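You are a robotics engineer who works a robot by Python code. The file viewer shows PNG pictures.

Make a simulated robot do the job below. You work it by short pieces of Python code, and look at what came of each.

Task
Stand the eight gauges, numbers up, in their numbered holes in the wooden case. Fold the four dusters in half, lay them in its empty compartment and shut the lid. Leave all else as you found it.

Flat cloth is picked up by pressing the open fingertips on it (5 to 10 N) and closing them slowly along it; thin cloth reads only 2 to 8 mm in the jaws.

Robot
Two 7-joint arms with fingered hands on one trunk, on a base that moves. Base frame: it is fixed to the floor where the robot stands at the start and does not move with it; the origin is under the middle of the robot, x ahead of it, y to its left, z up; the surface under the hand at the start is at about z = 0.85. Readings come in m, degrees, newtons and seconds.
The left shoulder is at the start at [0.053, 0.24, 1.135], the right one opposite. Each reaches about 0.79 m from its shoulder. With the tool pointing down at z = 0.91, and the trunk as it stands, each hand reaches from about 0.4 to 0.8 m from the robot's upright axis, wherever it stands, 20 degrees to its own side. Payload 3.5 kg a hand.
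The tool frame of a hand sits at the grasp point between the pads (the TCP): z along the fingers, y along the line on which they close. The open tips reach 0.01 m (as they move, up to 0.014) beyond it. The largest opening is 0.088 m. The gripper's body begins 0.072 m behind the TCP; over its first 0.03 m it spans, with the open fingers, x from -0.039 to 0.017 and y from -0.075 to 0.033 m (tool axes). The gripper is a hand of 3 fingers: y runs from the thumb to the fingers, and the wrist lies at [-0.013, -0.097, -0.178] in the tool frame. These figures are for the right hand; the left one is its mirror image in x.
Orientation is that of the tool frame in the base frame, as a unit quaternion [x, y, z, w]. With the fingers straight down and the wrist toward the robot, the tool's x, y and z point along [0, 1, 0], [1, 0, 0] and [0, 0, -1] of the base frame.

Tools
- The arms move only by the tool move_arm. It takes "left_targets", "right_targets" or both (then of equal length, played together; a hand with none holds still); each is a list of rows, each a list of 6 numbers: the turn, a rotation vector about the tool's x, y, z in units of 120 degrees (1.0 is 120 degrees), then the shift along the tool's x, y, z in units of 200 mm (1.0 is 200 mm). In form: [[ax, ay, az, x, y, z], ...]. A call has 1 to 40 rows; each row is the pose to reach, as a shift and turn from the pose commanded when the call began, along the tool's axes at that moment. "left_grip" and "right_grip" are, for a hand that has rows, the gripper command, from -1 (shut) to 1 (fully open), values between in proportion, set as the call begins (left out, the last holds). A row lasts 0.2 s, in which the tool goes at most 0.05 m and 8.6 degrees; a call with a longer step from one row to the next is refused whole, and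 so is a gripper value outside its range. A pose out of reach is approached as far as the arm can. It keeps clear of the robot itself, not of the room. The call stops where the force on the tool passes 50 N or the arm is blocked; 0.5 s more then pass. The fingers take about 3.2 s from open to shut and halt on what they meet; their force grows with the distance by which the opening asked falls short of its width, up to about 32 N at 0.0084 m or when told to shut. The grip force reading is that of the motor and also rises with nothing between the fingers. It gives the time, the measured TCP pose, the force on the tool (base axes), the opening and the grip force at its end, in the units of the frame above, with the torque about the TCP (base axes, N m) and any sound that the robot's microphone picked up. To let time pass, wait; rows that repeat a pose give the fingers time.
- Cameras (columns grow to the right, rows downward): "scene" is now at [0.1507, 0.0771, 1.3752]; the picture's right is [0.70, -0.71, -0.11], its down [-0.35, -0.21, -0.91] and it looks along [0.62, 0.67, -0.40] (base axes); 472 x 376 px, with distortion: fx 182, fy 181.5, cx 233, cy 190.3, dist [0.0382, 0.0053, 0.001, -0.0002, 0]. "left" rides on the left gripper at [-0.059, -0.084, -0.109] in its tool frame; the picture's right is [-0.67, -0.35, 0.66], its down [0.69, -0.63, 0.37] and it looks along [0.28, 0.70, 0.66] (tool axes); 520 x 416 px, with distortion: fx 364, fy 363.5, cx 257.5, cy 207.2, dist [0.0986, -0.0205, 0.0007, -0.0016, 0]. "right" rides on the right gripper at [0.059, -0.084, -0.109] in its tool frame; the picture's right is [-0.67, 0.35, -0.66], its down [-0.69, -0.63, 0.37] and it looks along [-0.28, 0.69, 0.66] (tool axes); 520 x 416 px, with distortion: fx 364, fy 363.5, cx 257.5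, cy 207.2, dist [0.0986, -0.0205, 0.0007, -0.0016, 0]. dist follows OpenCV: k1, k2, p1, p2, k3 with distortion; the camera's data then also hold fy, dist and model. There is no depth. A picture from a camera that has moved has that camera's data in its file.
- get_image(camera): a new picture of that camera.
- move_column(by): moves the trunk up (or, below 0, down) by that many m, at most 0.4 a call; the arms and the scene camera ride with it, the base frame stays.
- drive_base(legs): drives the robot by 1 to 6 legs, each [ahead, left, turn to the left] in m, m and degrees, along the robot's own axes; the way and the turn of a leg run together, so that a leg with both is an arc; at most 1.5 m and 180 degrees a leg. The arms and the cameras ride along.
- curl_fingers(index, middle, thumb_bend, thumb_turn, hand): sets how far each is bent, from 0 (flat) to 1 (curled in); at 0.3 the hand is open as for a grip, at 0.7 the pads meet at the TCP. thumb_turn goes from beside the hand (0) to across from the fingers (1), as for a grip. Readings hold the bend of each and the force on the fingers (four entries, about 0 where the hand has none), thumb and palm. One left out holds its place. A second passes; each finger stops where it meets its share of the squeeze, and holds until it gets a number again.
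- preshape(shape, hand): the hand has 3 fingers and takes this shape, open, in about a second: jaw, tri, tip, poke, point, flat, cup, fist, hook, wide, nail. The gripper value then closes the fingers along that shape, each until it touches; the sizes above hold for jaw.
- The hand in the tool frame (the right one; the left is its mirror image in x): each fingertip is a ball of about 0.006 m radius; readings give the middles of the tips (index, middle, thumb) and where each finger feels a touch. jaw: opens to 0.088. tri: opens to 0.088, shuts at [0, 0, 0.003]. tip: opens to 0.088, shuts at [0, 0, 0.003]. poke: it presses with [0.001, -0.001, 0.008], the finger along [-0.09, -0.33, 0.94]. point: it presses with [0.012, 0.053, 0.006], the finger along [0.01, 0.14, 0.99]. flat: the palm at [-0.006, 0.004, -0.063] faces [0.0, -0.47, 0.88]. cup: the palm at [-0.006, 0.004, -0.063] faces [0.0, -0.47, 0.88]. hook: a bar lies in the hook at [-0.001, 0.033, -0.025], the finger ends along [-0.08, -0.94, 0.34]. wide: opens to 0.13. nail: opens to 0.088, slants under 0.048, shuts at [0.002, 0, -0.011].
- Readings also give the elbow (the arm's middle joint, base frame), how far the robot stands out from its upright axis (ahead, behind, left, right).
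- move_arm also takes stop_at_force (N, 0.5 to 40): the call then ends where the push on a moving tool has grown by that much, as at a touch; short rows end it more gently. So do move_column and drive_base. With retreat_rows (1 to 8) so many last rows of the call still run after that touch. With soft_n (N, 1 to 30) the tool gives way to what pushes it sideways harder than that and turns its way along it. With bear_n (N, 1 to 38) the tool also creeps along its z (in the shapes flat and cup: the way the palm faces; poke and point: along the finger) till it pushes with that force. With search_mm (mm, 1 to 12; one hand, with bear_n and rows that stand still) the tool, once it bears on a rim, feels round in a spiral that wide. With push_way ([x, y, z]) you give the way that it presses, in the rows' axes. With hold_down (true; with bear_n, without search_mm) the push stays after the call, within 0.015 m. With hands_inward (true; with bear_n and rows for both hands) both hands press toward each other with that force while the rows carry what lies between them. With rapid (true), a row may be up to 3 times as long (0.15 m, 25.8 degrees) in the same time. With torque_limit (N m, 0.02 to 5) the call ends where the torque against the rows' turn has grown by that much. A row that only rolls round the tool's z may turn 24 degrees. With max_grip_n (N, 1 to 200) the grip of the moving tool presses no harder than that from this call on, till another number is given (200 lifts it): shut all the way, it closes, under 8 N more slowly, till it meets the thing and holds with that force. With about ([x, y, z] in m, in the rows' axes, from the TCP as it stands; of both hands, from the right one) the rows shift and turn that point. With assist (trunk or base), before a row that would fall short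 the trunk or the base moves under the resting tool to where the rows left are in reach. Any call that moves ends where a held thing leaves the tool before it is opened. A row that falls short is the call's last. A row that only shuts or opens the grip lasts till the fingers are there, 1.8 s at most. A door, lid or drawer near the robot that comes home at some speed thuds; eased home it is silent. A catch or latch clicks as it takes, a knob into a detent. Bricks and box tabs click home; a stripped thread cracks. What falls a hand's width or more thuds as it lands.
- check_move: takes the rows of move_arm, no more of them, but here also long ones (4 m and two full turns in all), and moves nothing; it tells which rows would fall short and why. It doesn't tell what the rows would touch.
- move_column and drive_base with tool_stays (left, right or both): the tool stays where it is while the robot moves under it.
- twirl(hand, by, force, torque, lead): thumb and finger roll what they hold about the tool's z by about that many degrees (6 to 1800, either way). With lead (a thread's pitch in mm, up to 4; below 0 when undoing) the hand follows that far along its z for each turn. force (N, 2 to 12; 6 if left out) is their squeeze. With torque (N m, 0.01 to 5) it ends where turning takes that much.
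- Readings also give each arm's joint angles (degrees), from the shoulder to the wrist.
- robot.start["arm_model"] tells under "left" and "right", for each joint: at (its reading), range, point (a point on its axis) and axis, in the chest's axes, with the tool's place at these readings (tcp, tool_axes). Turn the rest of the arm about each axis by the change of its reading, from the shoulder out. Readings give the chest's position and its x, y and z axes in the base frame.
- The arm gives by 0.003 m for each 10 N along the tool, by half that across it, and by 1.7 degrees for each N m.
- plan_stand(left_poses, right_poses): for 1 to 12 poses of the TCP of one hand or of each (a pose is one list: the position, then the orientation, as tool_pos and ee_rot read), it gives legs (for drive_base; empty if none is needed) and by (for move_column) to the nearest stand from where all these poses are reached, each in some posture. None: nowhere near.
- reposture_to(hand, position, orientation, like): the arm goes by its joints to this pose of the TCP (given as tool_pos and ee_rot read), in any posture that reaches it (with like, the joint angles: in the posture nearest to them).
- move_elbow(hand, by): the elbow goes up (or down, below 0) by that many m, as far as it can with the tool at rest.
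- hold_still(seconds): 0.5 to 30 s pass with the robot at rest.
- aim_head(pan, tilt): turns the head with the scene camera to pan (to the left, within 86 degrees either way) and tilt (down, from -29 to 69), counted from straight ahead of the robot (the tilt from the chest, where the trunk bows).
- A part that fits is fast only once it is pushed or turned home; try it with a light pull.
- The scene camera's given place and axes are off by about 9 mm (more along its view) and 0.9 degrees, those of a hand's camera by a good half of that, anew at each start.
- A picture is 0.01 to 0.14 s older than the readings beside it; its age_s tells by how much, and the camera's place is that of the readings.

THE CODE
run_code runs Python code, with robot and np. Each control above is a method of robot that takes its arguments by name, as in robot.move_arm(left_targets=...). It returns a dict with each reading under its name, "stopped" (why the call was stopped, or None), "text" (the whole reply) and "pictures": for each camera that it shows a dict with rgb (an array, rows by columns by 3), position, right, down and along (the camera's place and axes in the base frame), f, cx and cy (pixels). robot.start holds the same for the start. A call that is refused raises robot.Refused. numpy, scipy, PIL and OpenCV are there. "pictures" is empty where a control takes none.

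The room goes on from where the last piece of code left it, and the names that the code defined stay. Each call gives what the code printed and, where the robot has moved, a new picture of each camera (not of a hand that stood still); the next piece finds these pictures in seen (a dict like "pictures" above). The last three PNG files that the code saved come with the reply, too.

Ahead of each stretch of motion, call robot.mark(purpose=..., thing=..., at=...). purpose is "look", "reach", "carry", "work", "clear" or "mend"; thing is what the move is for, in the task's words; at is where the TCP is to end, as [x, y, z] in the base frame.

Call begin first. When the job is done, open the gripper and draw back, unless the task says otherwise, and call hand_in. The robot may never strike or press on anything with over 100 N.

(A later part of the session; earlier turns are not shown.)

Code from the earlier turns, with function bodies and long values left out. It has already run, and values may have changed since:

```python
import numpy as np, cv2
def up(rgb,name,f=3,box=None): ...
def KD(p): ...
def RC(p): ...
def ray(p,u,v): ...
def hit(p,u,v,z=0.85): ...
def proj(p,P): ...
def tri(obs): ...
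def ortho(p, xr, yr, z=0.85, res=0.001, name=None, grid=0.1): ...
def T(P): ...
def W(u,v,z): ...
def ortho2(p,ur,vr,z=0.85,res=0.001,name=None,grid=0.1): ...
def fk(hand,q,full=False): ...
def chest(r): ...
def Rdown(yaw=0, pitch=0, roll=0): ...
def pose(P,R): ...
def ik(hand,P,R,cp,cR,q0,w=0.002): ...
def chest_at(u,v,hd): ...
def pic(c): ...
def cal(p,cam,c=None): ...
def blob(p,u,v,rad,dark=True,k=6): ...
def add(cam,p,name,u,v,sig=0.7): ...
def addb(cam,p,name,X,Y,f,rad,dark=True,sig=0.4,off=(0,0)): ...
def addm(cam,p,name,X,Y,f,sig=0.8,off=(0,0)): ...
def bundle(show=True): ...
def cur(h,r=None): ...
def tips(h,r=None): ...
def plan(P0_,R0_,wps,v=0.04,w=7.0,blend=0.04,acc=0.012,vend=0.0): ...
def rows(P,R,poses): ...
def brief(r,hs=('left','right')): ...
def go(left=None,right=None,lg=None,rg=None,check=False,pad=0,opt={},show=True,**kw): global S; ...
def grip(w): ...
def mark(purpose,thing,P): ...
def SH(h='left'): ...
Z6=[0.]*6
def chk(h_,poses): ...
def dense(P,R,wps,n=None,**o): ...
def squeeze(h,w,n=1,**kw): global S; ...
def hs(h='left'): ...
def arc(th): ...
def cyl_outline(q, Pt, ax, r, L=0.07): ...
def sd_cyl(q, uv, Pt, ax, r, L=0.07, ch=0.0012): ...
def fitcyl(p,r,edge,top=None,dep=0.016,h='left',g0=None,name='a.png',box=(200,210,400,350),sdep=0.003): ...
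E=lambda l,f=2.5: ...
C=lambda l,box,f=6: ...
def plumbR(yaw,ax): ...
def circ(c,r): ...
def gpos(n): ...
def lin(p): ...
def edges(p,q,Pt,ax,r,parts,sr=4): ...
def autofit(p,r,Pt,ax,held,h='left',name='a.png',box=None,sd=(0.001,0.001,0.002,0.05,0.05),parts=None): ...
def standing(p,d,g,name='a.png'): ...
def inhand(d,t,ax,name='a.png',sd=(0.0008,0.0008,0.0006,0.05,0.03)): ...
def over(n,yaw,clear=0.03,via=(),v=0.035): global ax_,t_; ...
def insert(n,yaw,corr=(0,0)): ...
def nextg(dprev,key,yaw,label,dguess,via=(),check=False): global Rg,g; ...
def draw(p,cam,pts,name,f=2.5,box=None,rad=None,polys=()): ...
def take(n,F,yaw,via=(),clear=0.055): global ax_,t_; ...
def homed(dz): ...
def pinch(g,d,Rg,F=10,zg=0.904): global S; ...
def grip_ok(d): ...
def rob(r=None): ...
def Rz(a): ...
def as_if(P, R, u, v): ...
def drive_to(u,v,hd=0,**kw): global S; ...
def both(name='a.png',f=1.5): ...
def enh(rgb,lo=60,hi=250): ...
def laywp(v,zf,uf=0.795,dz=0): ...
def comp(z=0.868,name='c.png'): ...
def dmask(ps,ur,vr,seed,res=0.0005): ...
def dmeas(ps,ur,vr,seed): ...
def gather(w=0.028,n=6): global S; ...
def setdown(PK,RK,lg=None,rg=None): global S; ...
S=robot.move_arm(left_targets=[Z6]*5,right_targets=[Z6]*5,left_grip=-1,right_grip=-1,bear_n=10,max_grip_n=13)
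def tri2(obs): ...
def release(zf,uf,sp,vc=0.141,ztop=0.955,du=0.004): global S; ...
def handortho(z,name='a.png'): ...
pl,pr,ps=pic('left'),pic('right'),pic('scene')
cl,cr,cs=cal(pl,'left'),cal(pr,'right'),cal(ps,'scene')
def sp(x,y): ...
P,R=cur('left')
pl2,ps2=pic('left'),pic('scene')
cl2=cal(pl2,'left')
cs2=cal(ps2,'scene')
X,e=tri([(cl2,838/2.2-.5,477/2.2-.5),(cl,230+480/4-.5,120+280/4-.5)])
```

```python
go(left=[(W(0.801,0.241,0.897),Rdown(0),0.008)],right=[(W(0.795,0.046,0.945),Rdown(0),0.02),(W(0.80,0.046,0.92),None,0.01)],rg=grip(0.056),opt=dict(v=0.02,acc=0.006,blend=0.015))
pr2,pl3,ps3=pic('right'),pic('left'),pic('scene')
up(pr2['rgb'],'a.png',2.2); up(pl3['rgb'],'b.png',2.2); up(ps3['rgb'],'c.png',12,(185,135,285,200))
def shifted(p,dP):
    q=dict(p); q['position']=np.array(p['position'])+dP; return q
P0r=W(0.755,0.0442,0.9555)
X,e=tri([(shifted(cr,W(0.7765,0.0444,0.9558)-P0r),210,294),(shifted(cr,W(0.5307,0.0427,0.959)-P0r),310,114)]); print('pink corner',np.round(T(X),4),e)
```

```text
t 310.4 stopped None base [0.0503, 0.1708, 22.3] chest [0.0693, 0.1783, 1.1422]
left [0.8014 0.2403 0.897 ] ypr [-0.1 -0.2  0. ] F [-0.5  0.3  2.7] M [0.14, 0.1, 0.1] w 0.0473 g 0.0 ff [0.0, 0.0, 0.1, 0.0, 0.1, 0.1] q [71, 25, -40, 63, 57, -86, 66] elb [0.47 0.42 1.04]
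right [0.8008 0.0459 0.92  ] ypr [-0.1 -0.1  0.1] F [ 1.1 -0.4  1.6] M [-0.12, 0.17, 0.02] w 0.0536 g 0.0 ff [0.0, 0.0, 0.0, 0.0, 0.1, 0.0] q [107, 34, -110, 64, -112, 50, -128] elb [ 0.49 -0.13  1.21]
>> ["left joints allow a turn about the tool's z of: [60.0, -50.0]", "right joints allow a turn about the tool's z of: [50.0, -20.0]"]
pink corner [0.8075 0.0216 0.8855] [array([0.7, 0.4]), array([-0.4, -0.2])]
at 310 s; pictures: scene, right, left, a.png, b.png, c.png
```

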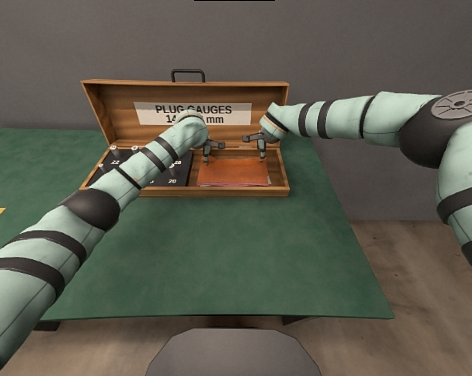

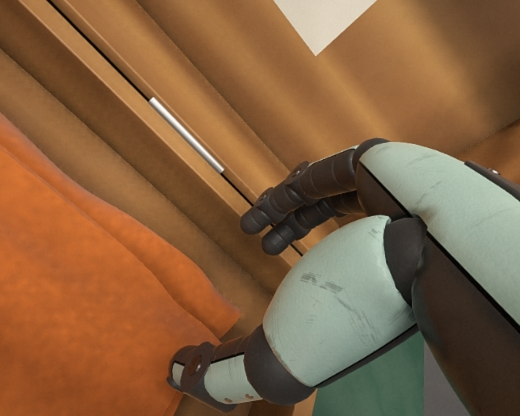

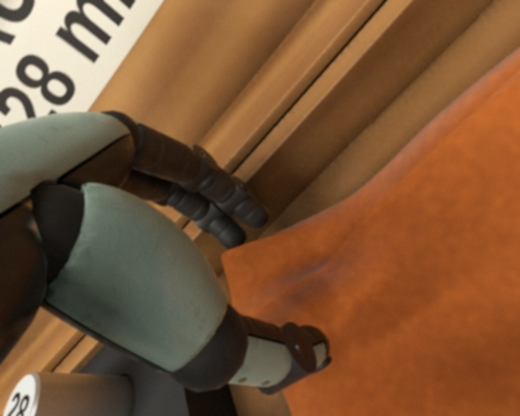

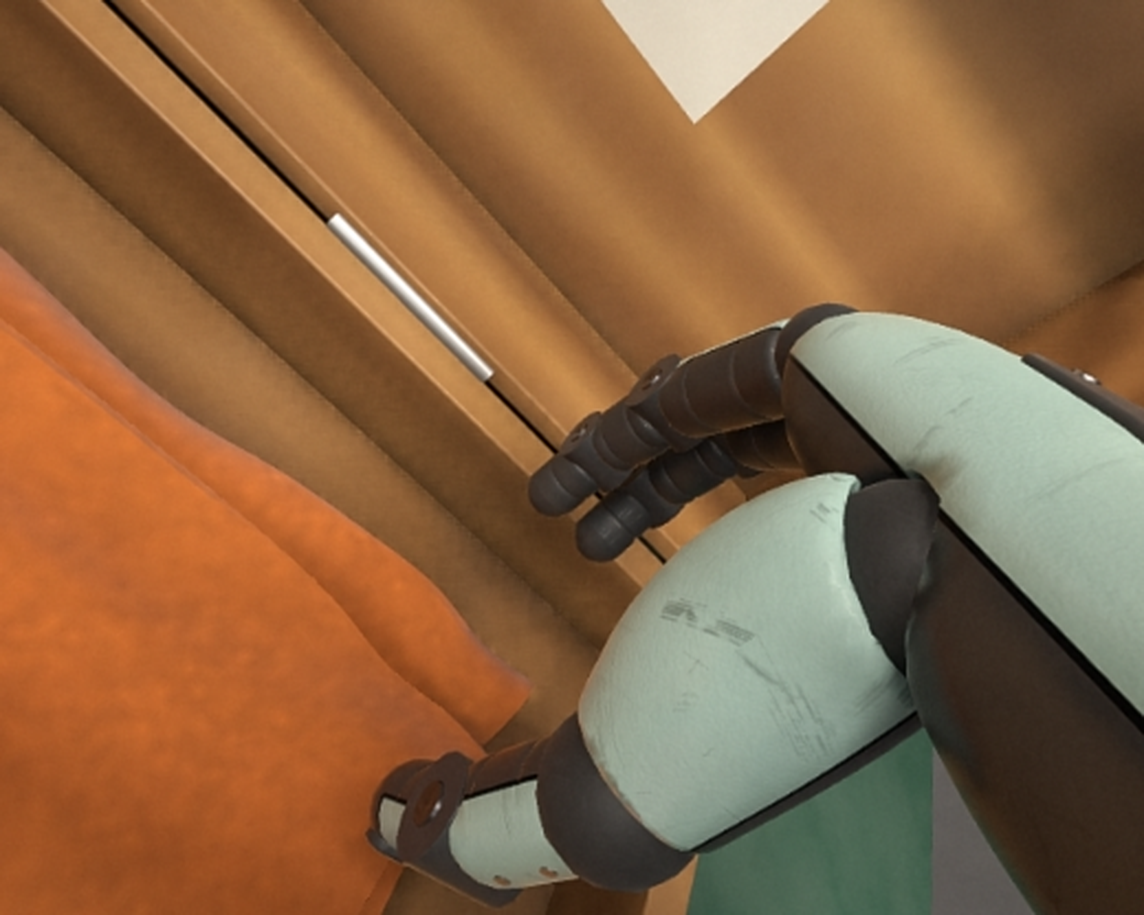

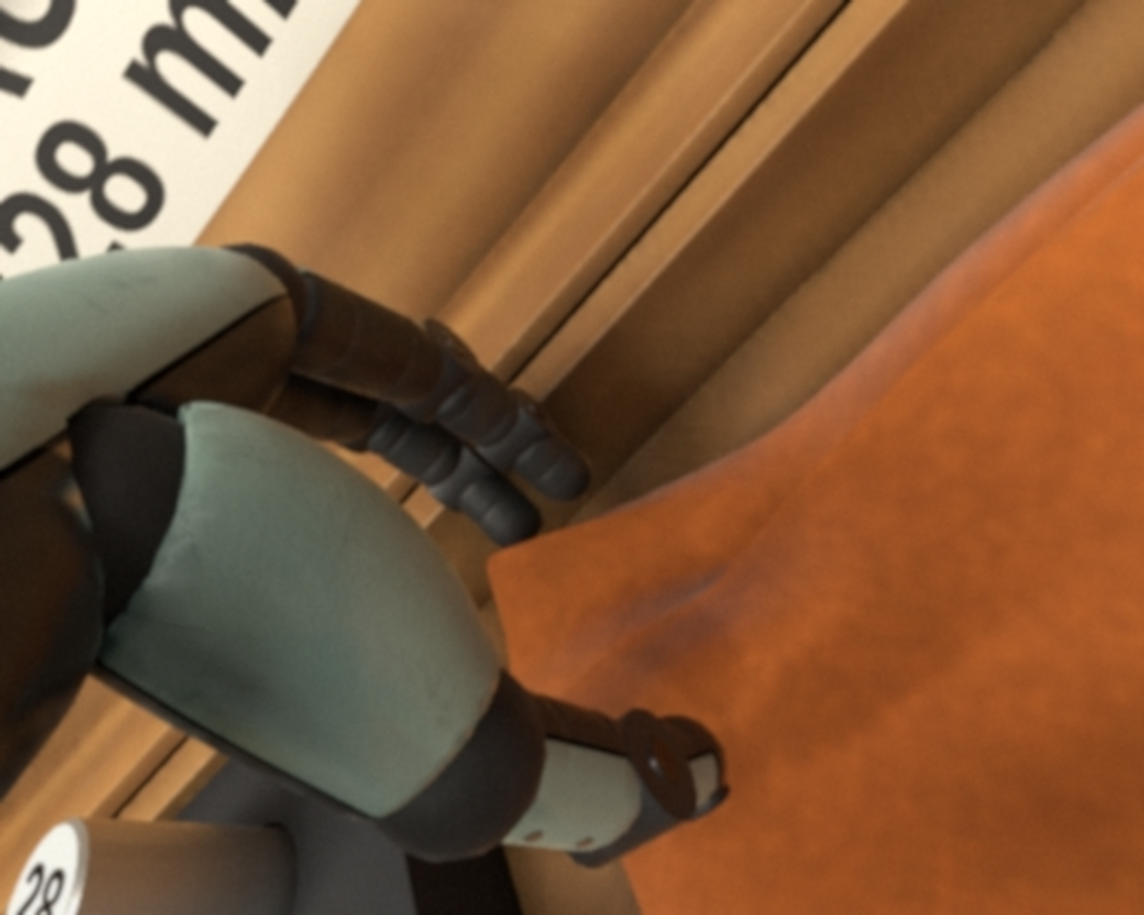

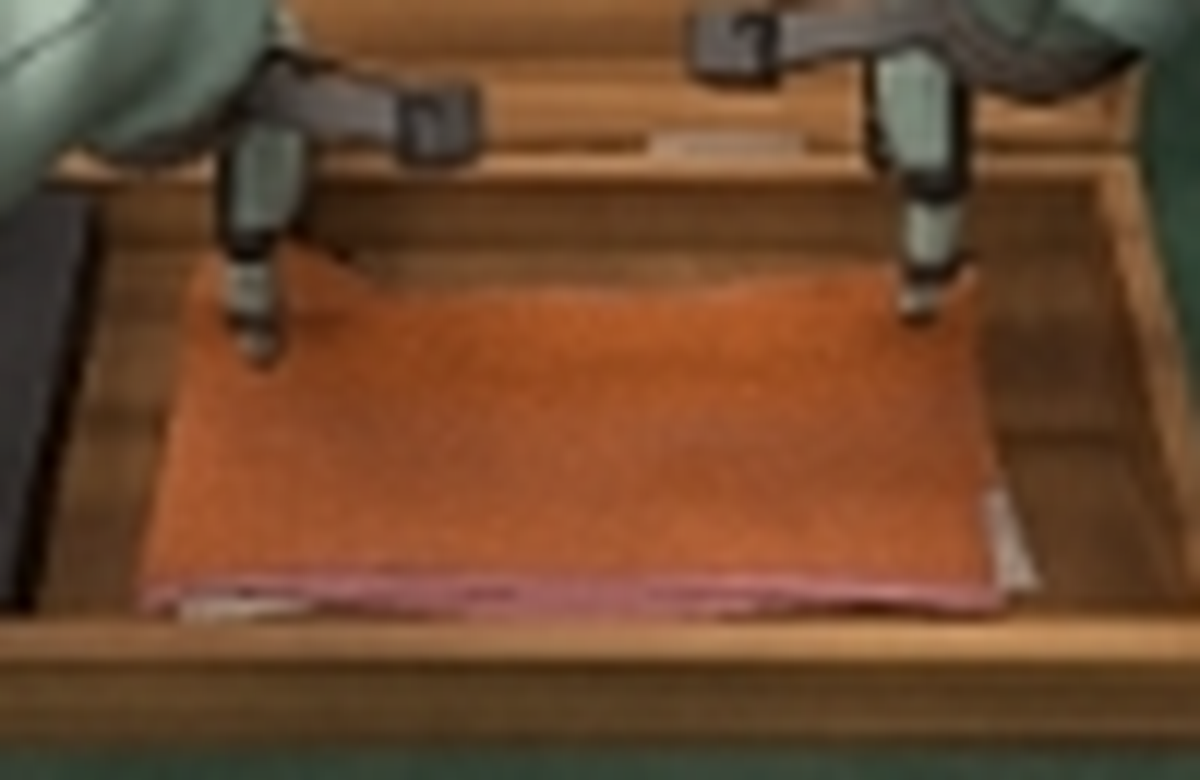

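```python
cr2,cl3,cs3=cal(pr2,'right'),cal(pl3,'left'),cal(ps3,'scene')
X,e=tri([(cr,930/4-.5,150+445/4-.5),(cr2,533/2.2-.5,685/2.2-.5)]); print('rear corner',np.round(T(X),4),e,(proj(cs3,X)-[184.5,134.5])*12)
X,e=tri([(cr,790/4-.5,150+298/4-.5),(cr2,425/2.2-.5,575/2.2-.5)]); print('rear kink',np.round(T(X),4),e,(proj(cs3,X)-[184.5,134.5])*12)
X,e=tri([(cr,745/4-.5,150+410/4-.5),(cr2,392/2.2-.5,668/2.2-.5)]); print('ridge kink',np.round(T(X),4),e,(proj(cs3,X)-[184.5,134.5])*12)
X,e=tri([(cl2,584/2.2-.5,590/2.2-.5),(cl3,487/2.2-.5,565/2.2-.5)]); print('peak',np.round(T(X),4),e,(proj(cs3,X)-[184.5,134.5])*12)
# dense stereo from the two right pictures, swept over height
def sweep(ca,cb,ur,vr,zs,res=0.0006,win=25):
    sc=[]
    for z in zs:
        A=ortho2(ca,ur,vr,z=z,res=res,grid=0).astype(np.float32)[...,0]; B=ortho2(cb,ur,vr,z=z,res=res,grid=0).astype(np.float32)[...,0]
        hp=lambda I:cv2.GaussianBlur(I,(0,0),1.2)-cv2.GaussianBlur(I,(0,0),6)
        A,B=hp(A),hp(B); bx=lambda I:cv2.blur(I,(win*2,win))
        sc.append(bx(A*B)/np.sqrt(bx(A*A)*bx(B*B)+1e-6))
    sc=np.array(sc); return np.array(zs)[sc.argmax(0)],sc.max(0)
zs=np.arange(0.865,0.915,0.001)
Hh,Cc=sweep(cr,cr2,(0.74,0.83),(0.03,0.13),zs)
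us=np.arange(0.83,0.74,-0.0006); vs=np.arange(0.13,0.03,-0.0006)
for u in np.arange(0.82,0.745,-0.006):
    i=np.argmin(abs(us-u)); print('%.3f'%u,['%.3f(%.1f)'%(Hh[i,np.argmin(abs(vs-v))],Cc[i,np.argmin(abs(vs-v))]) for v in(0.11,0.09,0.07,0.05)])
```

```text
rear corner [0.8123 0.0215 0.8894] [array([ 0.6, -0.1]), array([-0.8,  0.2])] [[975.56262684 270.62632928]]
rear kink [0.8258 0.0512 0.8735] [array([-0.6, -0. ]), array([0.8, 0. ])] [[872.12965813 280.80008024]]
ridge kink [0.7995 0.0481 0.8796] [array([-0.6, -0.1]), array([0.8, 0. ])] [[890.23296428 321.07592649]]
peak [0.8213 0.2541 0.9011] [array([-0.4,  1.3]), array([ 0.5, -1.5])] [[232.92497493 216.98432843]]
0.820 ['0.876(1.0)', '0.878(1.0)', '0.880(1.0)', '0.881(1.0)']
0.814 ['0.877(1.0)', '0.880(1.0)', '0.881(0.9)', '0.882(0.9)']
0.808 ['0.880(0.9)', '0.882(0.9)', '0.883(1.0)', '0.883(0.9)']
0.802 ['0.882(0.9)', '0.885(1.0)', '0.886(1.0)', '0.886(1.0)']
0.796 ['0.886(0.9)', '0.885(1.0)', '0.886(1.0)', '0.886(1.0)']
0.790 ['0.893(0.5)', '0.878(0.9)', '0.888(0.9)', '0.889(0.7)']
0.784 ['0.898(0.2)', '0.873(0.9)', '0.872(0.9)', '0.866(0.8)']
0.778 ['0.897(0.2)', '0.872(0.8)', '0.867(0.9)', '0.867(0.8)']
0.772 ['0.915(0.1)', '0.867(0.4)', '0.867(0.9)', '0.867(0.8)']
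0.766 ['0.901(0.0)', '0.883(0.2)', '0.867(0.9)', '0.874(0.4)']
0.760 ['0.907(0.0)', '0.898(0.2)', '0.868(0.8)', '0.871(0.1)']
0.754 ['0.903(0.0)', '0.898(0.3)', '0.867(0.3)', '0.887(0.1)']
0.748 ['0.906(0.1)', '0.910(0.3)', '0.866(0.2)', '0.888(0.1)']
at 310 s; pictures: none, as the robot has not moved
```

```python
P,R=cur('left')
S=robot.move_arm(left_targets=rows(P,R,[(W(0.802,0.241,z),Rdown(0)) for z in(0.895,0.893,0.892,0.892,0.892,0.892,0.892,0.892,0.892)]),left_grip=-1,max_grip_n=10); brief(S,['left']); print(S['left_fingertips'])
a=pic('left')['rgb']
go(left=[(W(0.802,0.241,0.92),Rdown(0),0.008)],opt=dict(v=0.008,acc=0.003)); print(S['left_fingertips'])
up(np.hstack([a,pic('left')['rgb']]),'b.png',1.4); up(pic('right')['rgb'],'a.png',2); up(pic('scene')['rgb'],'c.png',12,(185,135,285,200))
```

```text
t 312.7 stopped None base [0.0503, 0.1708, 22.3] chest [0.0692, 0.1782, 1.1422]
left [0.8018 0.2416 0.8921] ypr [-0.1 -0.2  0. ] F [-0.8  0.7  1.9] M [0.04, -0.04, -0.07] w 0.0 g 0.5 ff [0.0, 0.0, 0.0, 0.1, 0.0, 0.0] q [71, 24, -40, 62, 56, -85, 66] elb [0.47 0.42 1.04]
>> ["left joints allow a turn about the tool's z of: [60.0, -50.0]"]
[[-0.0063, 0.003, 0.0031], [0.0098, 0.0038, 0.0039], [0.0003, -0.0104, 0.0042]]
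t 314.5 stopped None base [0.0503, 0.1708, 22.3] chest [0.0692, 0.1783, 1.1422]
left [0.802  0.2408 0.9201] ypr [-0.1  0.4 -0.3] F [-0.7  0.2 -1.6] M [0.11, -0.27, -0.27] w 0.0 g 9.8 ff [0.0, 0.1, 0.1, 0.0, 0.1, 0.0] q [73, 25, -38, 63, 59, -90, 66] elb [0.47 0.42 1.05]
>> ["left joints allow a turn about the tool's z of: [60.0, -50.0]"]
[[-0.0013, 0.0035, 0.0029], [0.0101, 0.0023, 0.0038], [0.0012, -0.0092, 0.0043]]
at 315 s; pictures: scene, left, b.png, a.png, c.png
```

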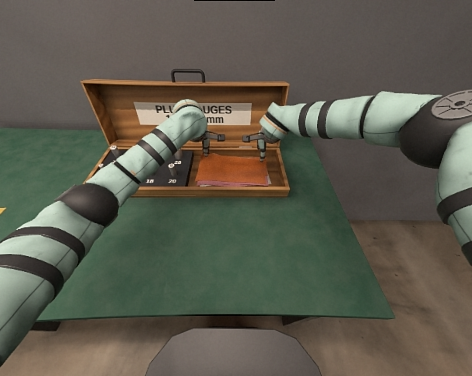

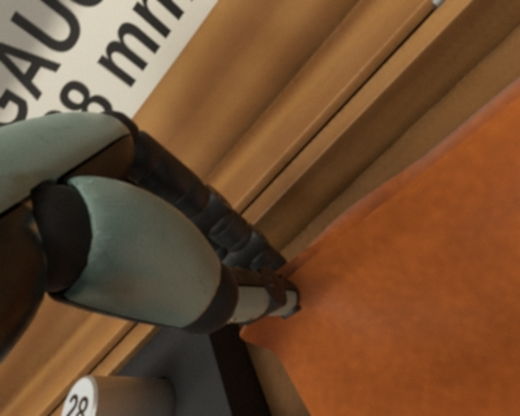

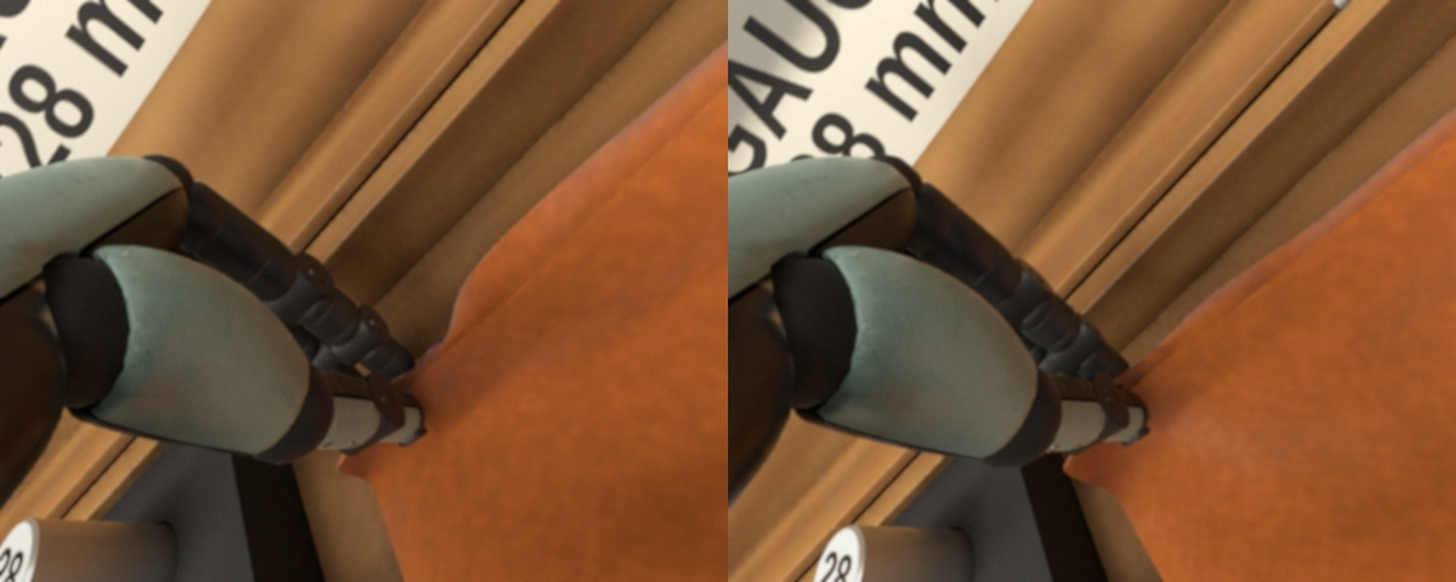

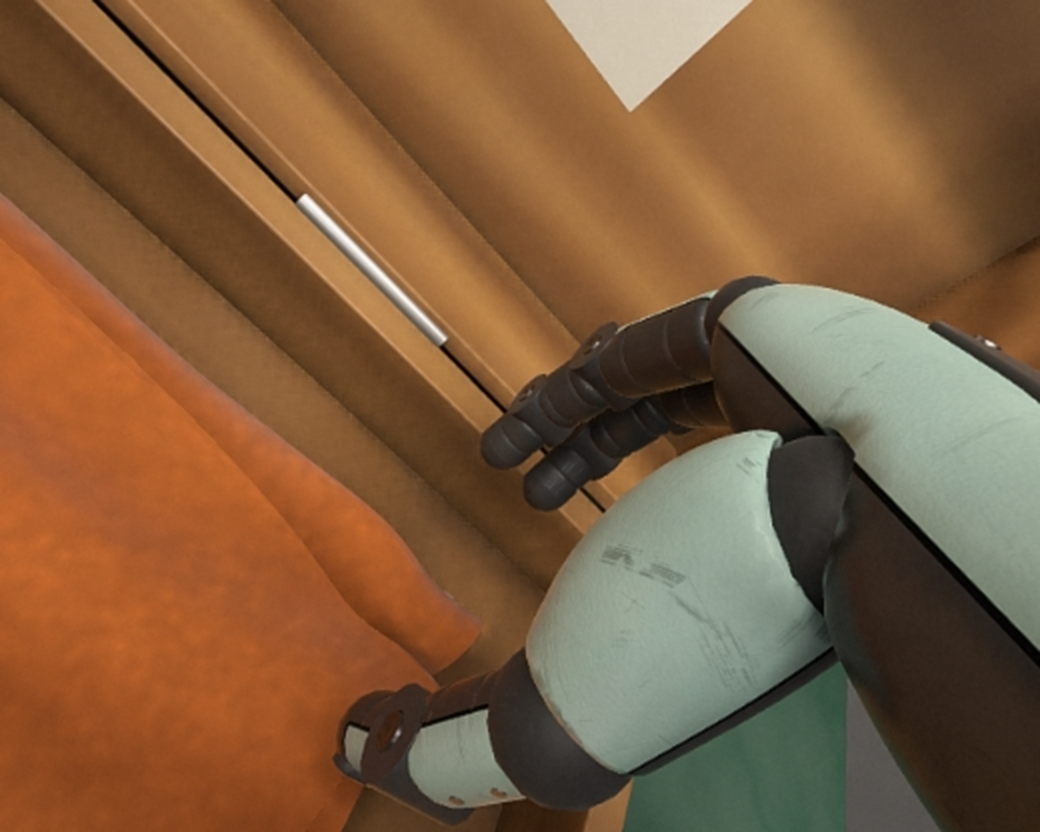

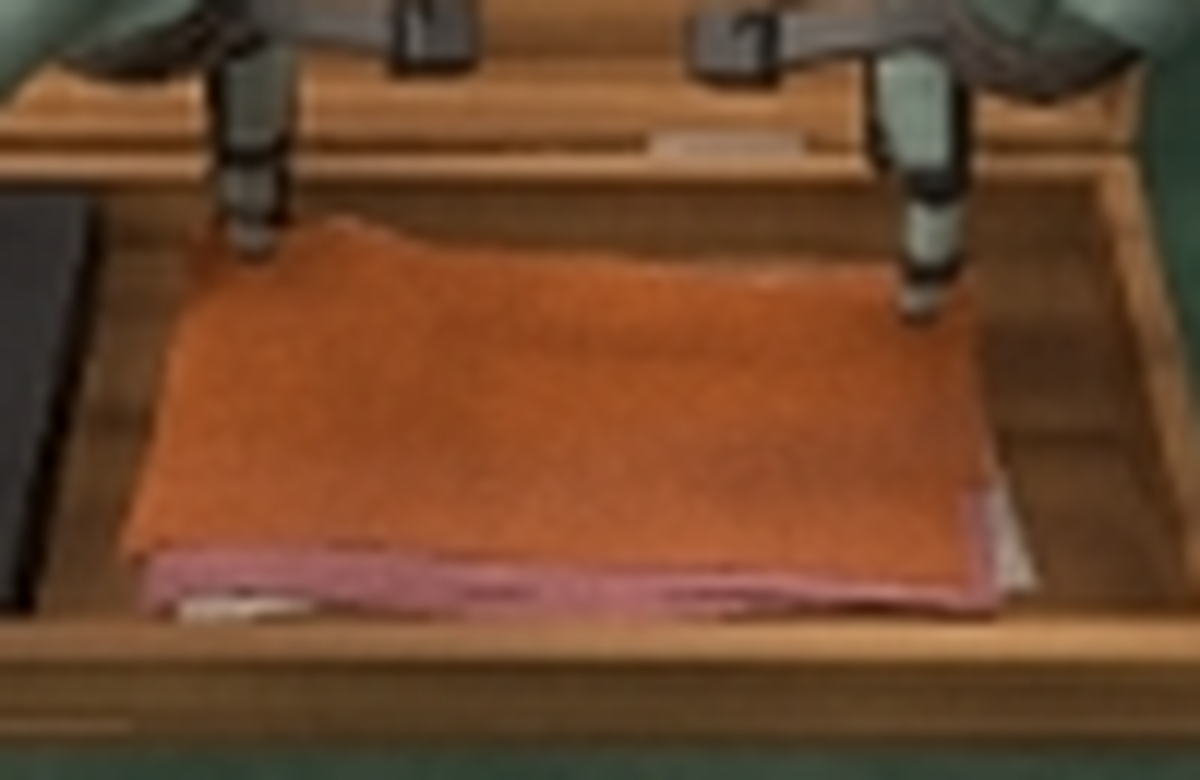

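```python
go(right=[(W(0.802,0.052,0.887),Rdown(0),0.008)],opt=dict(v=0.01,acc=0.004))
a=pic('right')['rgb']
S=robot.move_arm(right_targets=[Z6]*11,right_grip=-1,max_grip_n=10); brief(S,['right']); print(S['right_fingertips'])
up(np.hstack([a,pic('right')['rgb']]),'b.png',1.4); up(pic('scene')['rgb'],'c.png',12,(185,135,285,200))
```

```text
t 316.1 stopped None base [0.0503, 0.1708, 22.3] chest [0.0693, 0.1783, 1.1422]
right [0.8021 0.0522 0.887 ] ypr [-0.1 -0.1  0.1] F [ 0.8 -1.4 -0.3] M [0.04, 0.12, -0.01] w 0.0536 g 0.0 ff [0.1, 0.0, 0.0, 0.0, 0.0, 0.0] q [103, 30, -111, 60, -114, 48, -125] elb [ 0.49 -0.12  1.18]
>> ["right joints allow a turn about the tool's z of: [50.0, -20.0]"]
t 321.3 stopped None base [0.0503, 0.1708, 22.3] chest [0.0692, 0.1782, 1.1422]
right [0.8021 0.0522 0.8874] ypr [-0.1 -0.2  0. ] F [ 0.8 -0.5  0.8] M [0.07, 0.05, -0.21] w 0.0 g 10.2 ff [0.1, 0.0, 0.1, 0.0, 0.0, 0.0] q [103, 30, -111, 60, -114, 48, -125] elb [ 0.49 -0.12  1.18]
>> ["right joints allow a turn about the tool's z of: [50.0, -20.0]"]
[[0.003, 0.0023, 0.0026], [-0.0078, -0.0023, 0.003], [-0.0011, -0.0037, 0.0026]]
at 321 s; pictures: scene, right, b.png, c.png
```

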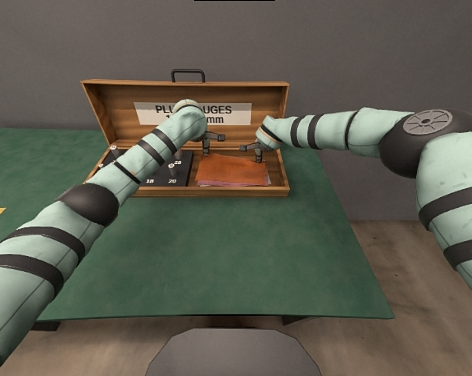

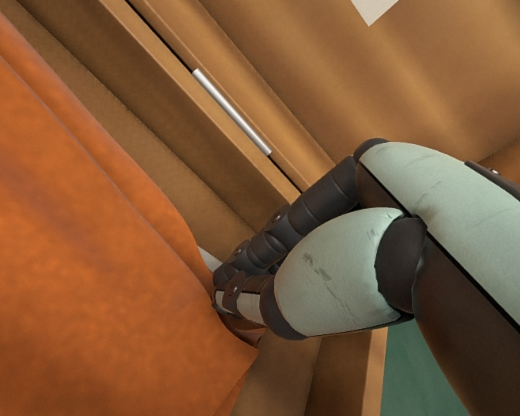

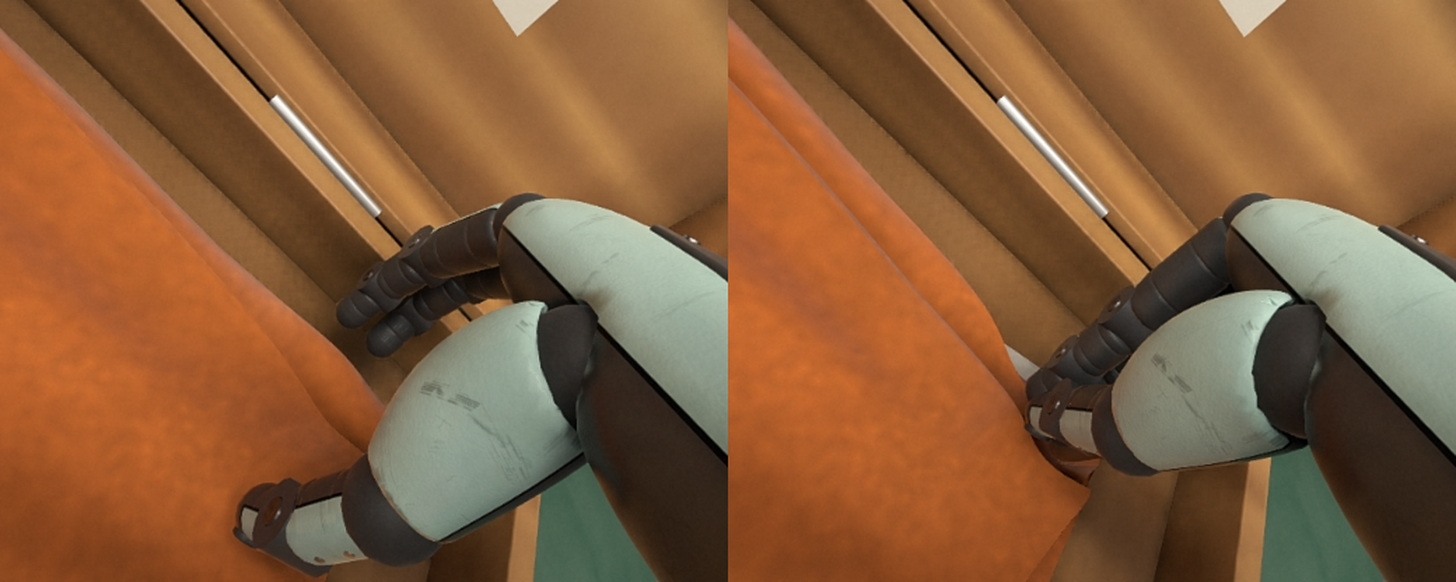

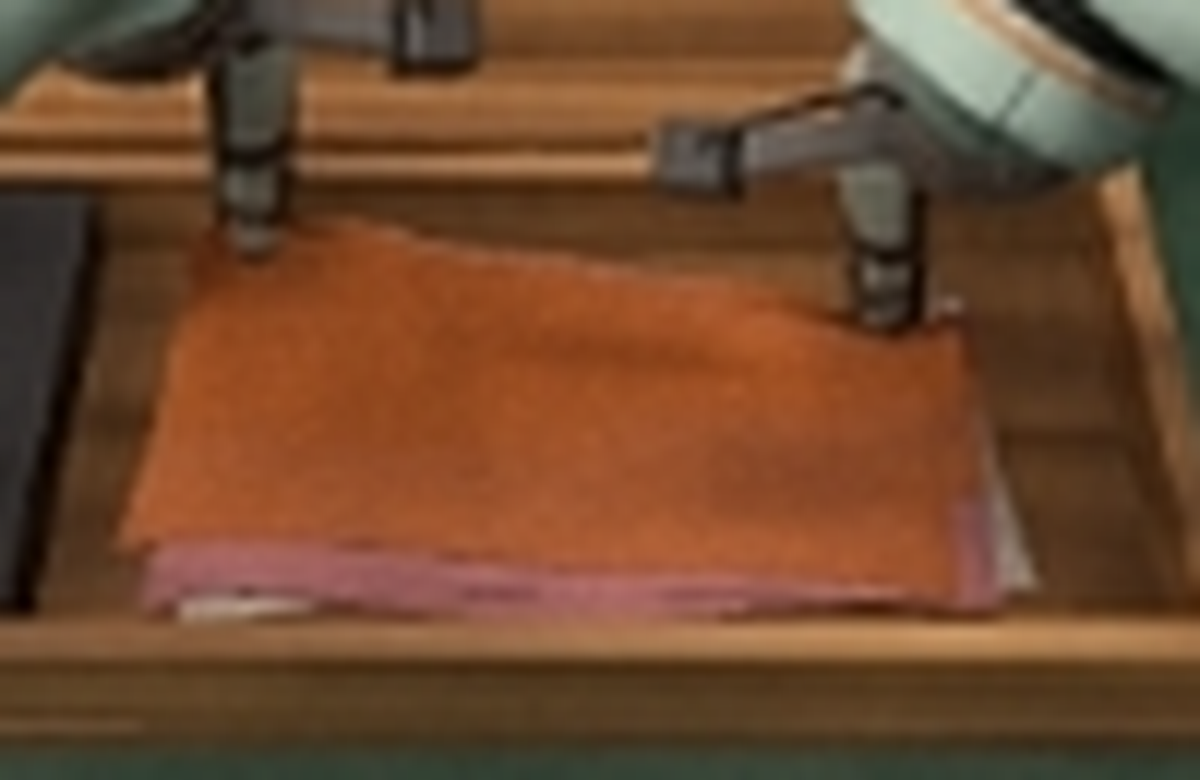

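```python
pr3=pic('right'); I=(np.clip(pr3['rgb']/255.,0,1)**0.6*255); up(I,'a.png',6,(150,220,330,400))
handortho(0.88,'b.png')
```

```text
at 321 s; pictures: a.png, b.png
```

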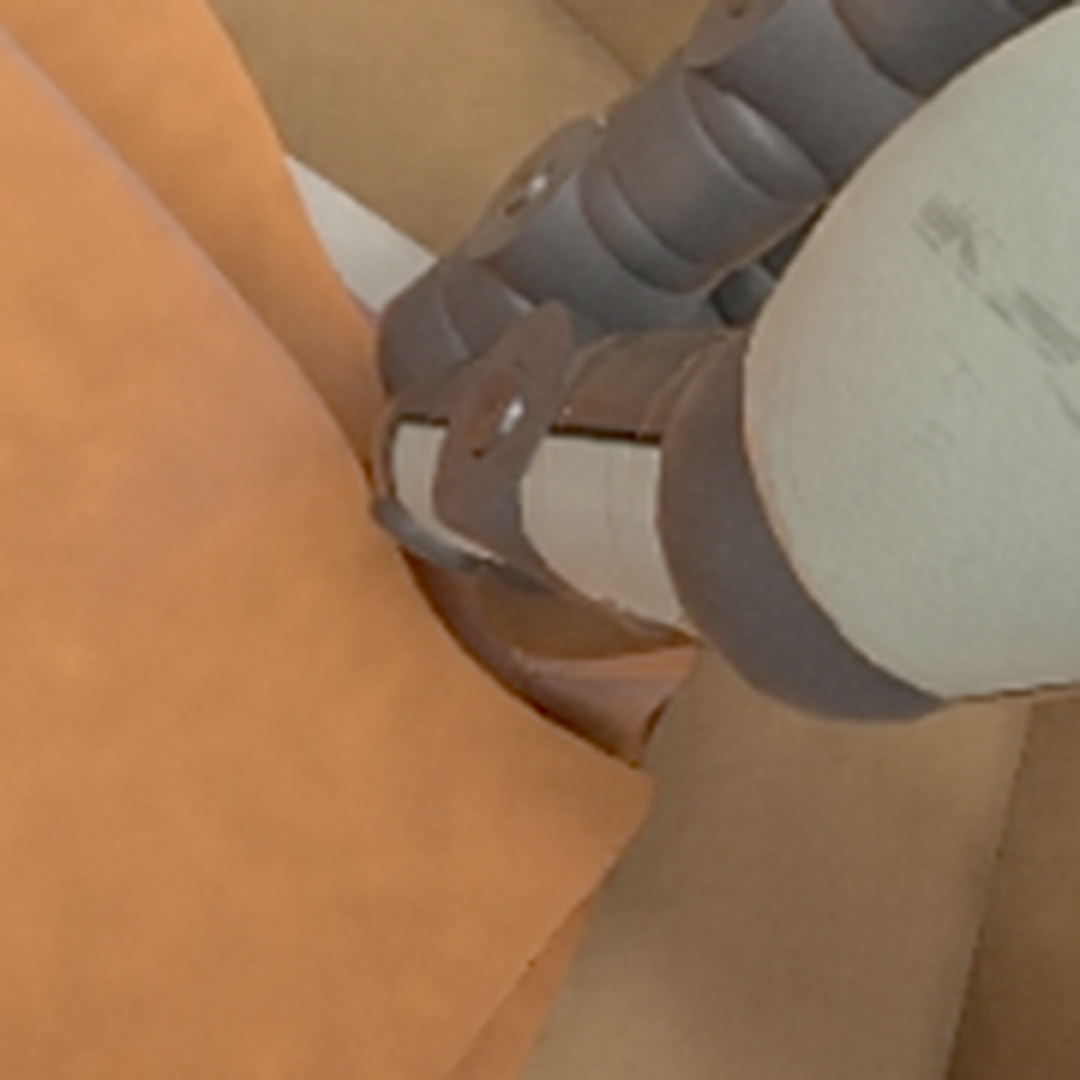

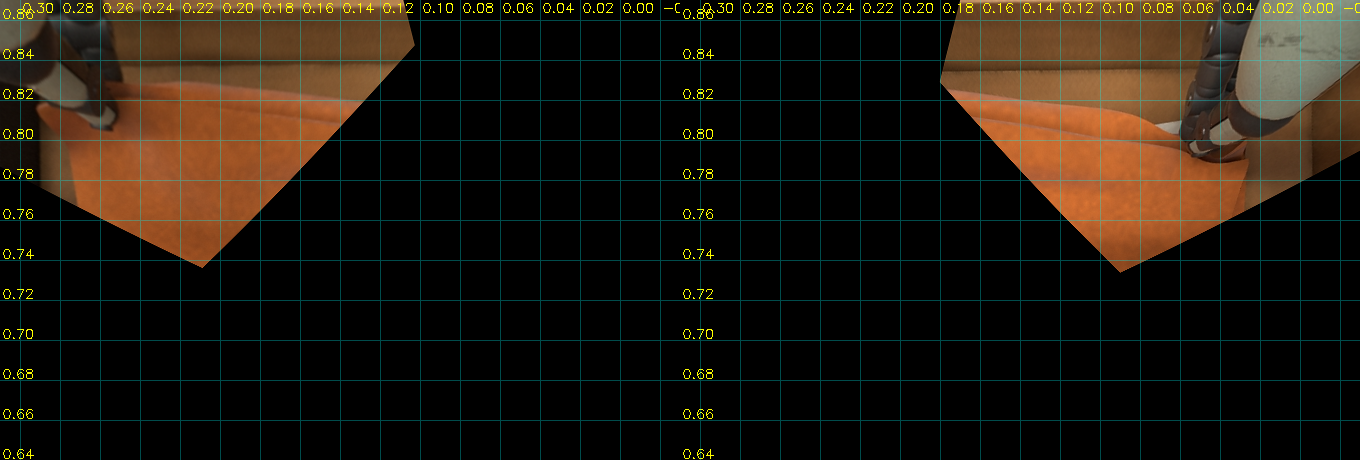

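```python
go(right=[(W(0.80,0.054,0.915),Rdown(0),0.007)],opt=dict(v=0.007,acc=0.003)); print(S['right_fingertips'])
both('b.png',1.4); up(pic('scene')['rgb'],'c.png',12,(185,135,285,200))
```

```text
t 323.0 stopped None base [0.0503, 0.1708, 22.3] chest [0.0692, 0.1783, 1.1422]
right [0.7997 0.0539 0.9148] ypr [ 0.1  0.2 -0. ] F [-0.7 -0.3  0.8] M [-0.01, -0.12, -0.2] w 0.0 g 3.1 ff [0.1, 0.0, 0.1, 0.0, 0.0, 0.1] q [106, 32, -110, 63, -112, 50, -128] elb [ 0.49 -0.12  1.2 ]
>> ["right joints allow a turn about the tool's z of: [50.0, -20.0]"]
[[0.0053, 0.0013, 0.003], [-0.0093, -0.0005, 0.0023], [-0.0014, -0.0043, 0.0031]]
at 323 s; pictures: scene, right, b.png, c.png
```

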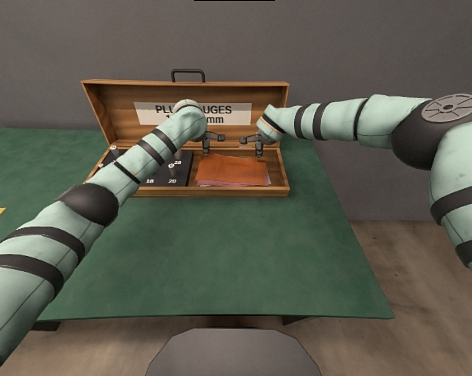

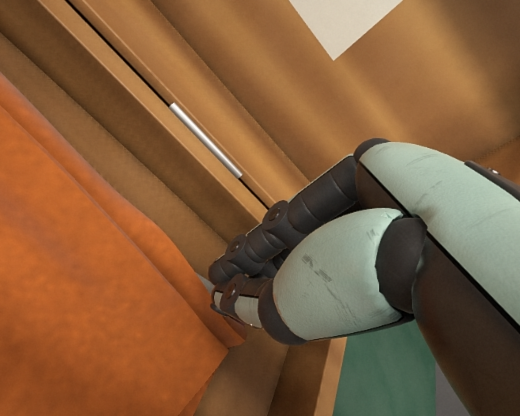

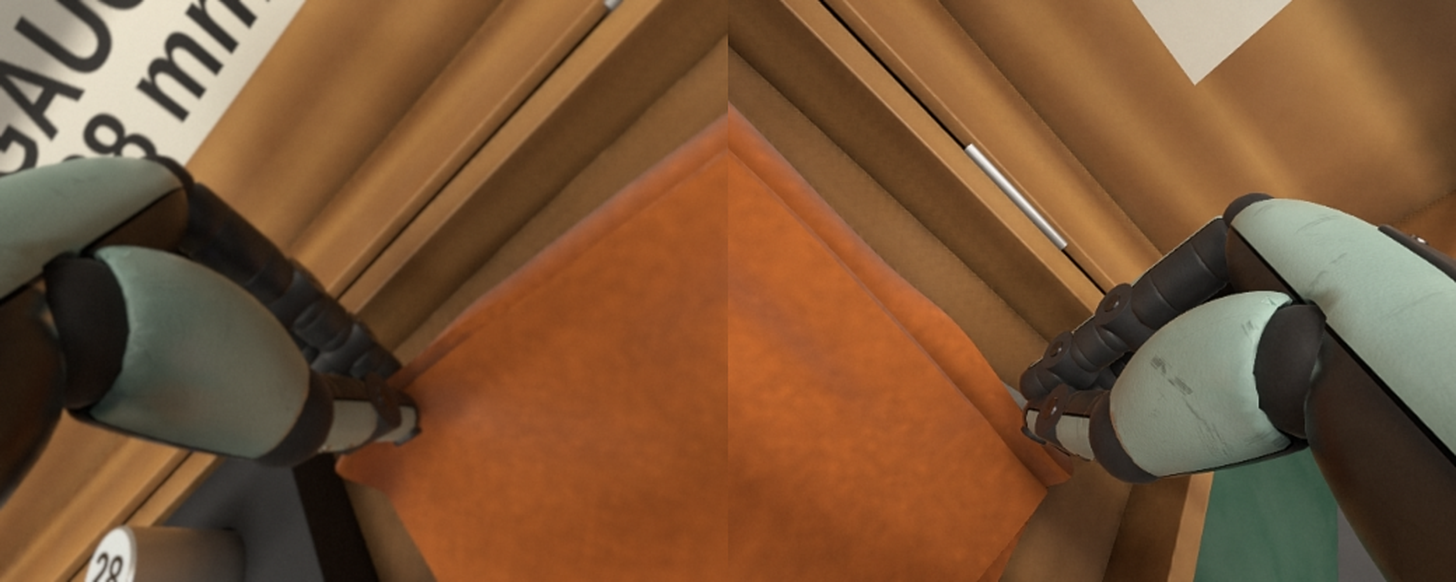

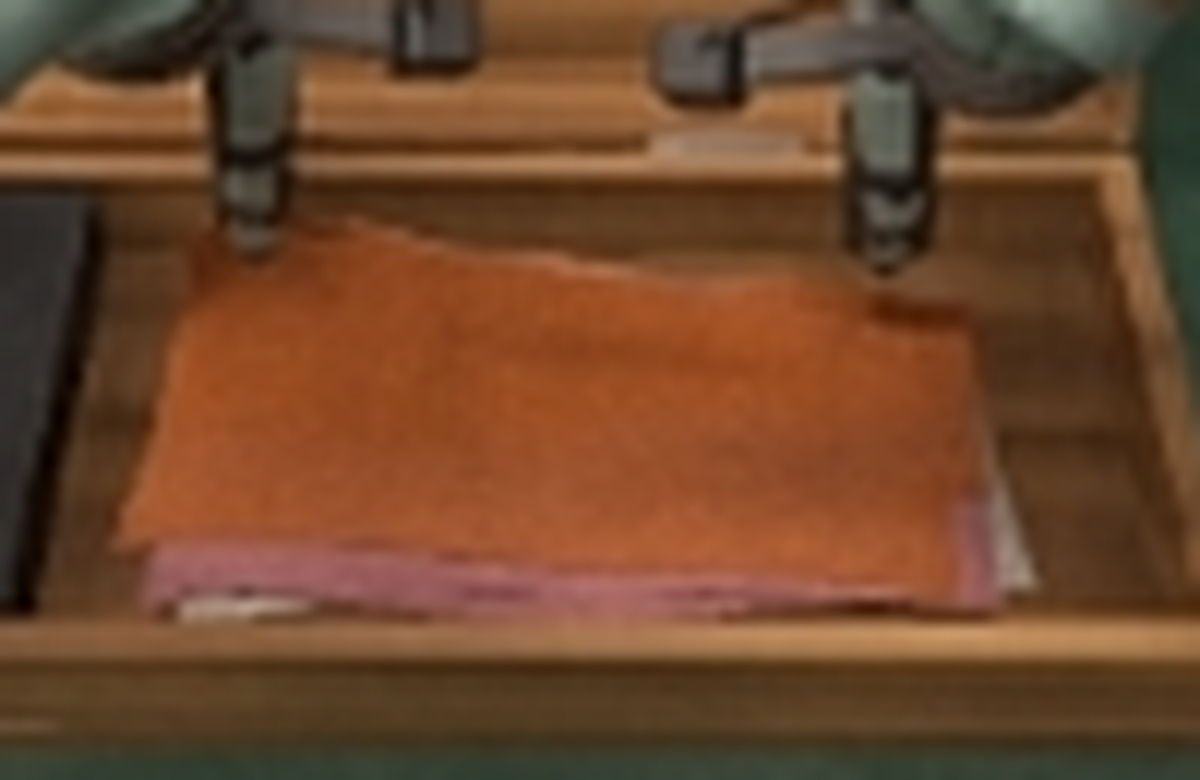

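```python
pr4,ps4=pic('right'),pic('scene'); cr3,cr4,cs4=cal(pr3,'right'),cal(pr4,'right'),cal(ps4,'scene')
a=ortho2(cr4,(0.66,0.86),(0.0,0.2),z=0.88,res=0.0003,grid=0.02); b=ortho2(cs4,(0.66,0.86),(0.0,0.2),z=0.88,res=0.0003,grid=0.02)
up((np.hstack([a,b])/255.)**0.75*255,'a.png',1)
up((pr4['rgb']/255.)**0.7*255,'b.png',4,(60,180,320,416))
```

```text
at 323 s; pictures: a.png, b.png
```

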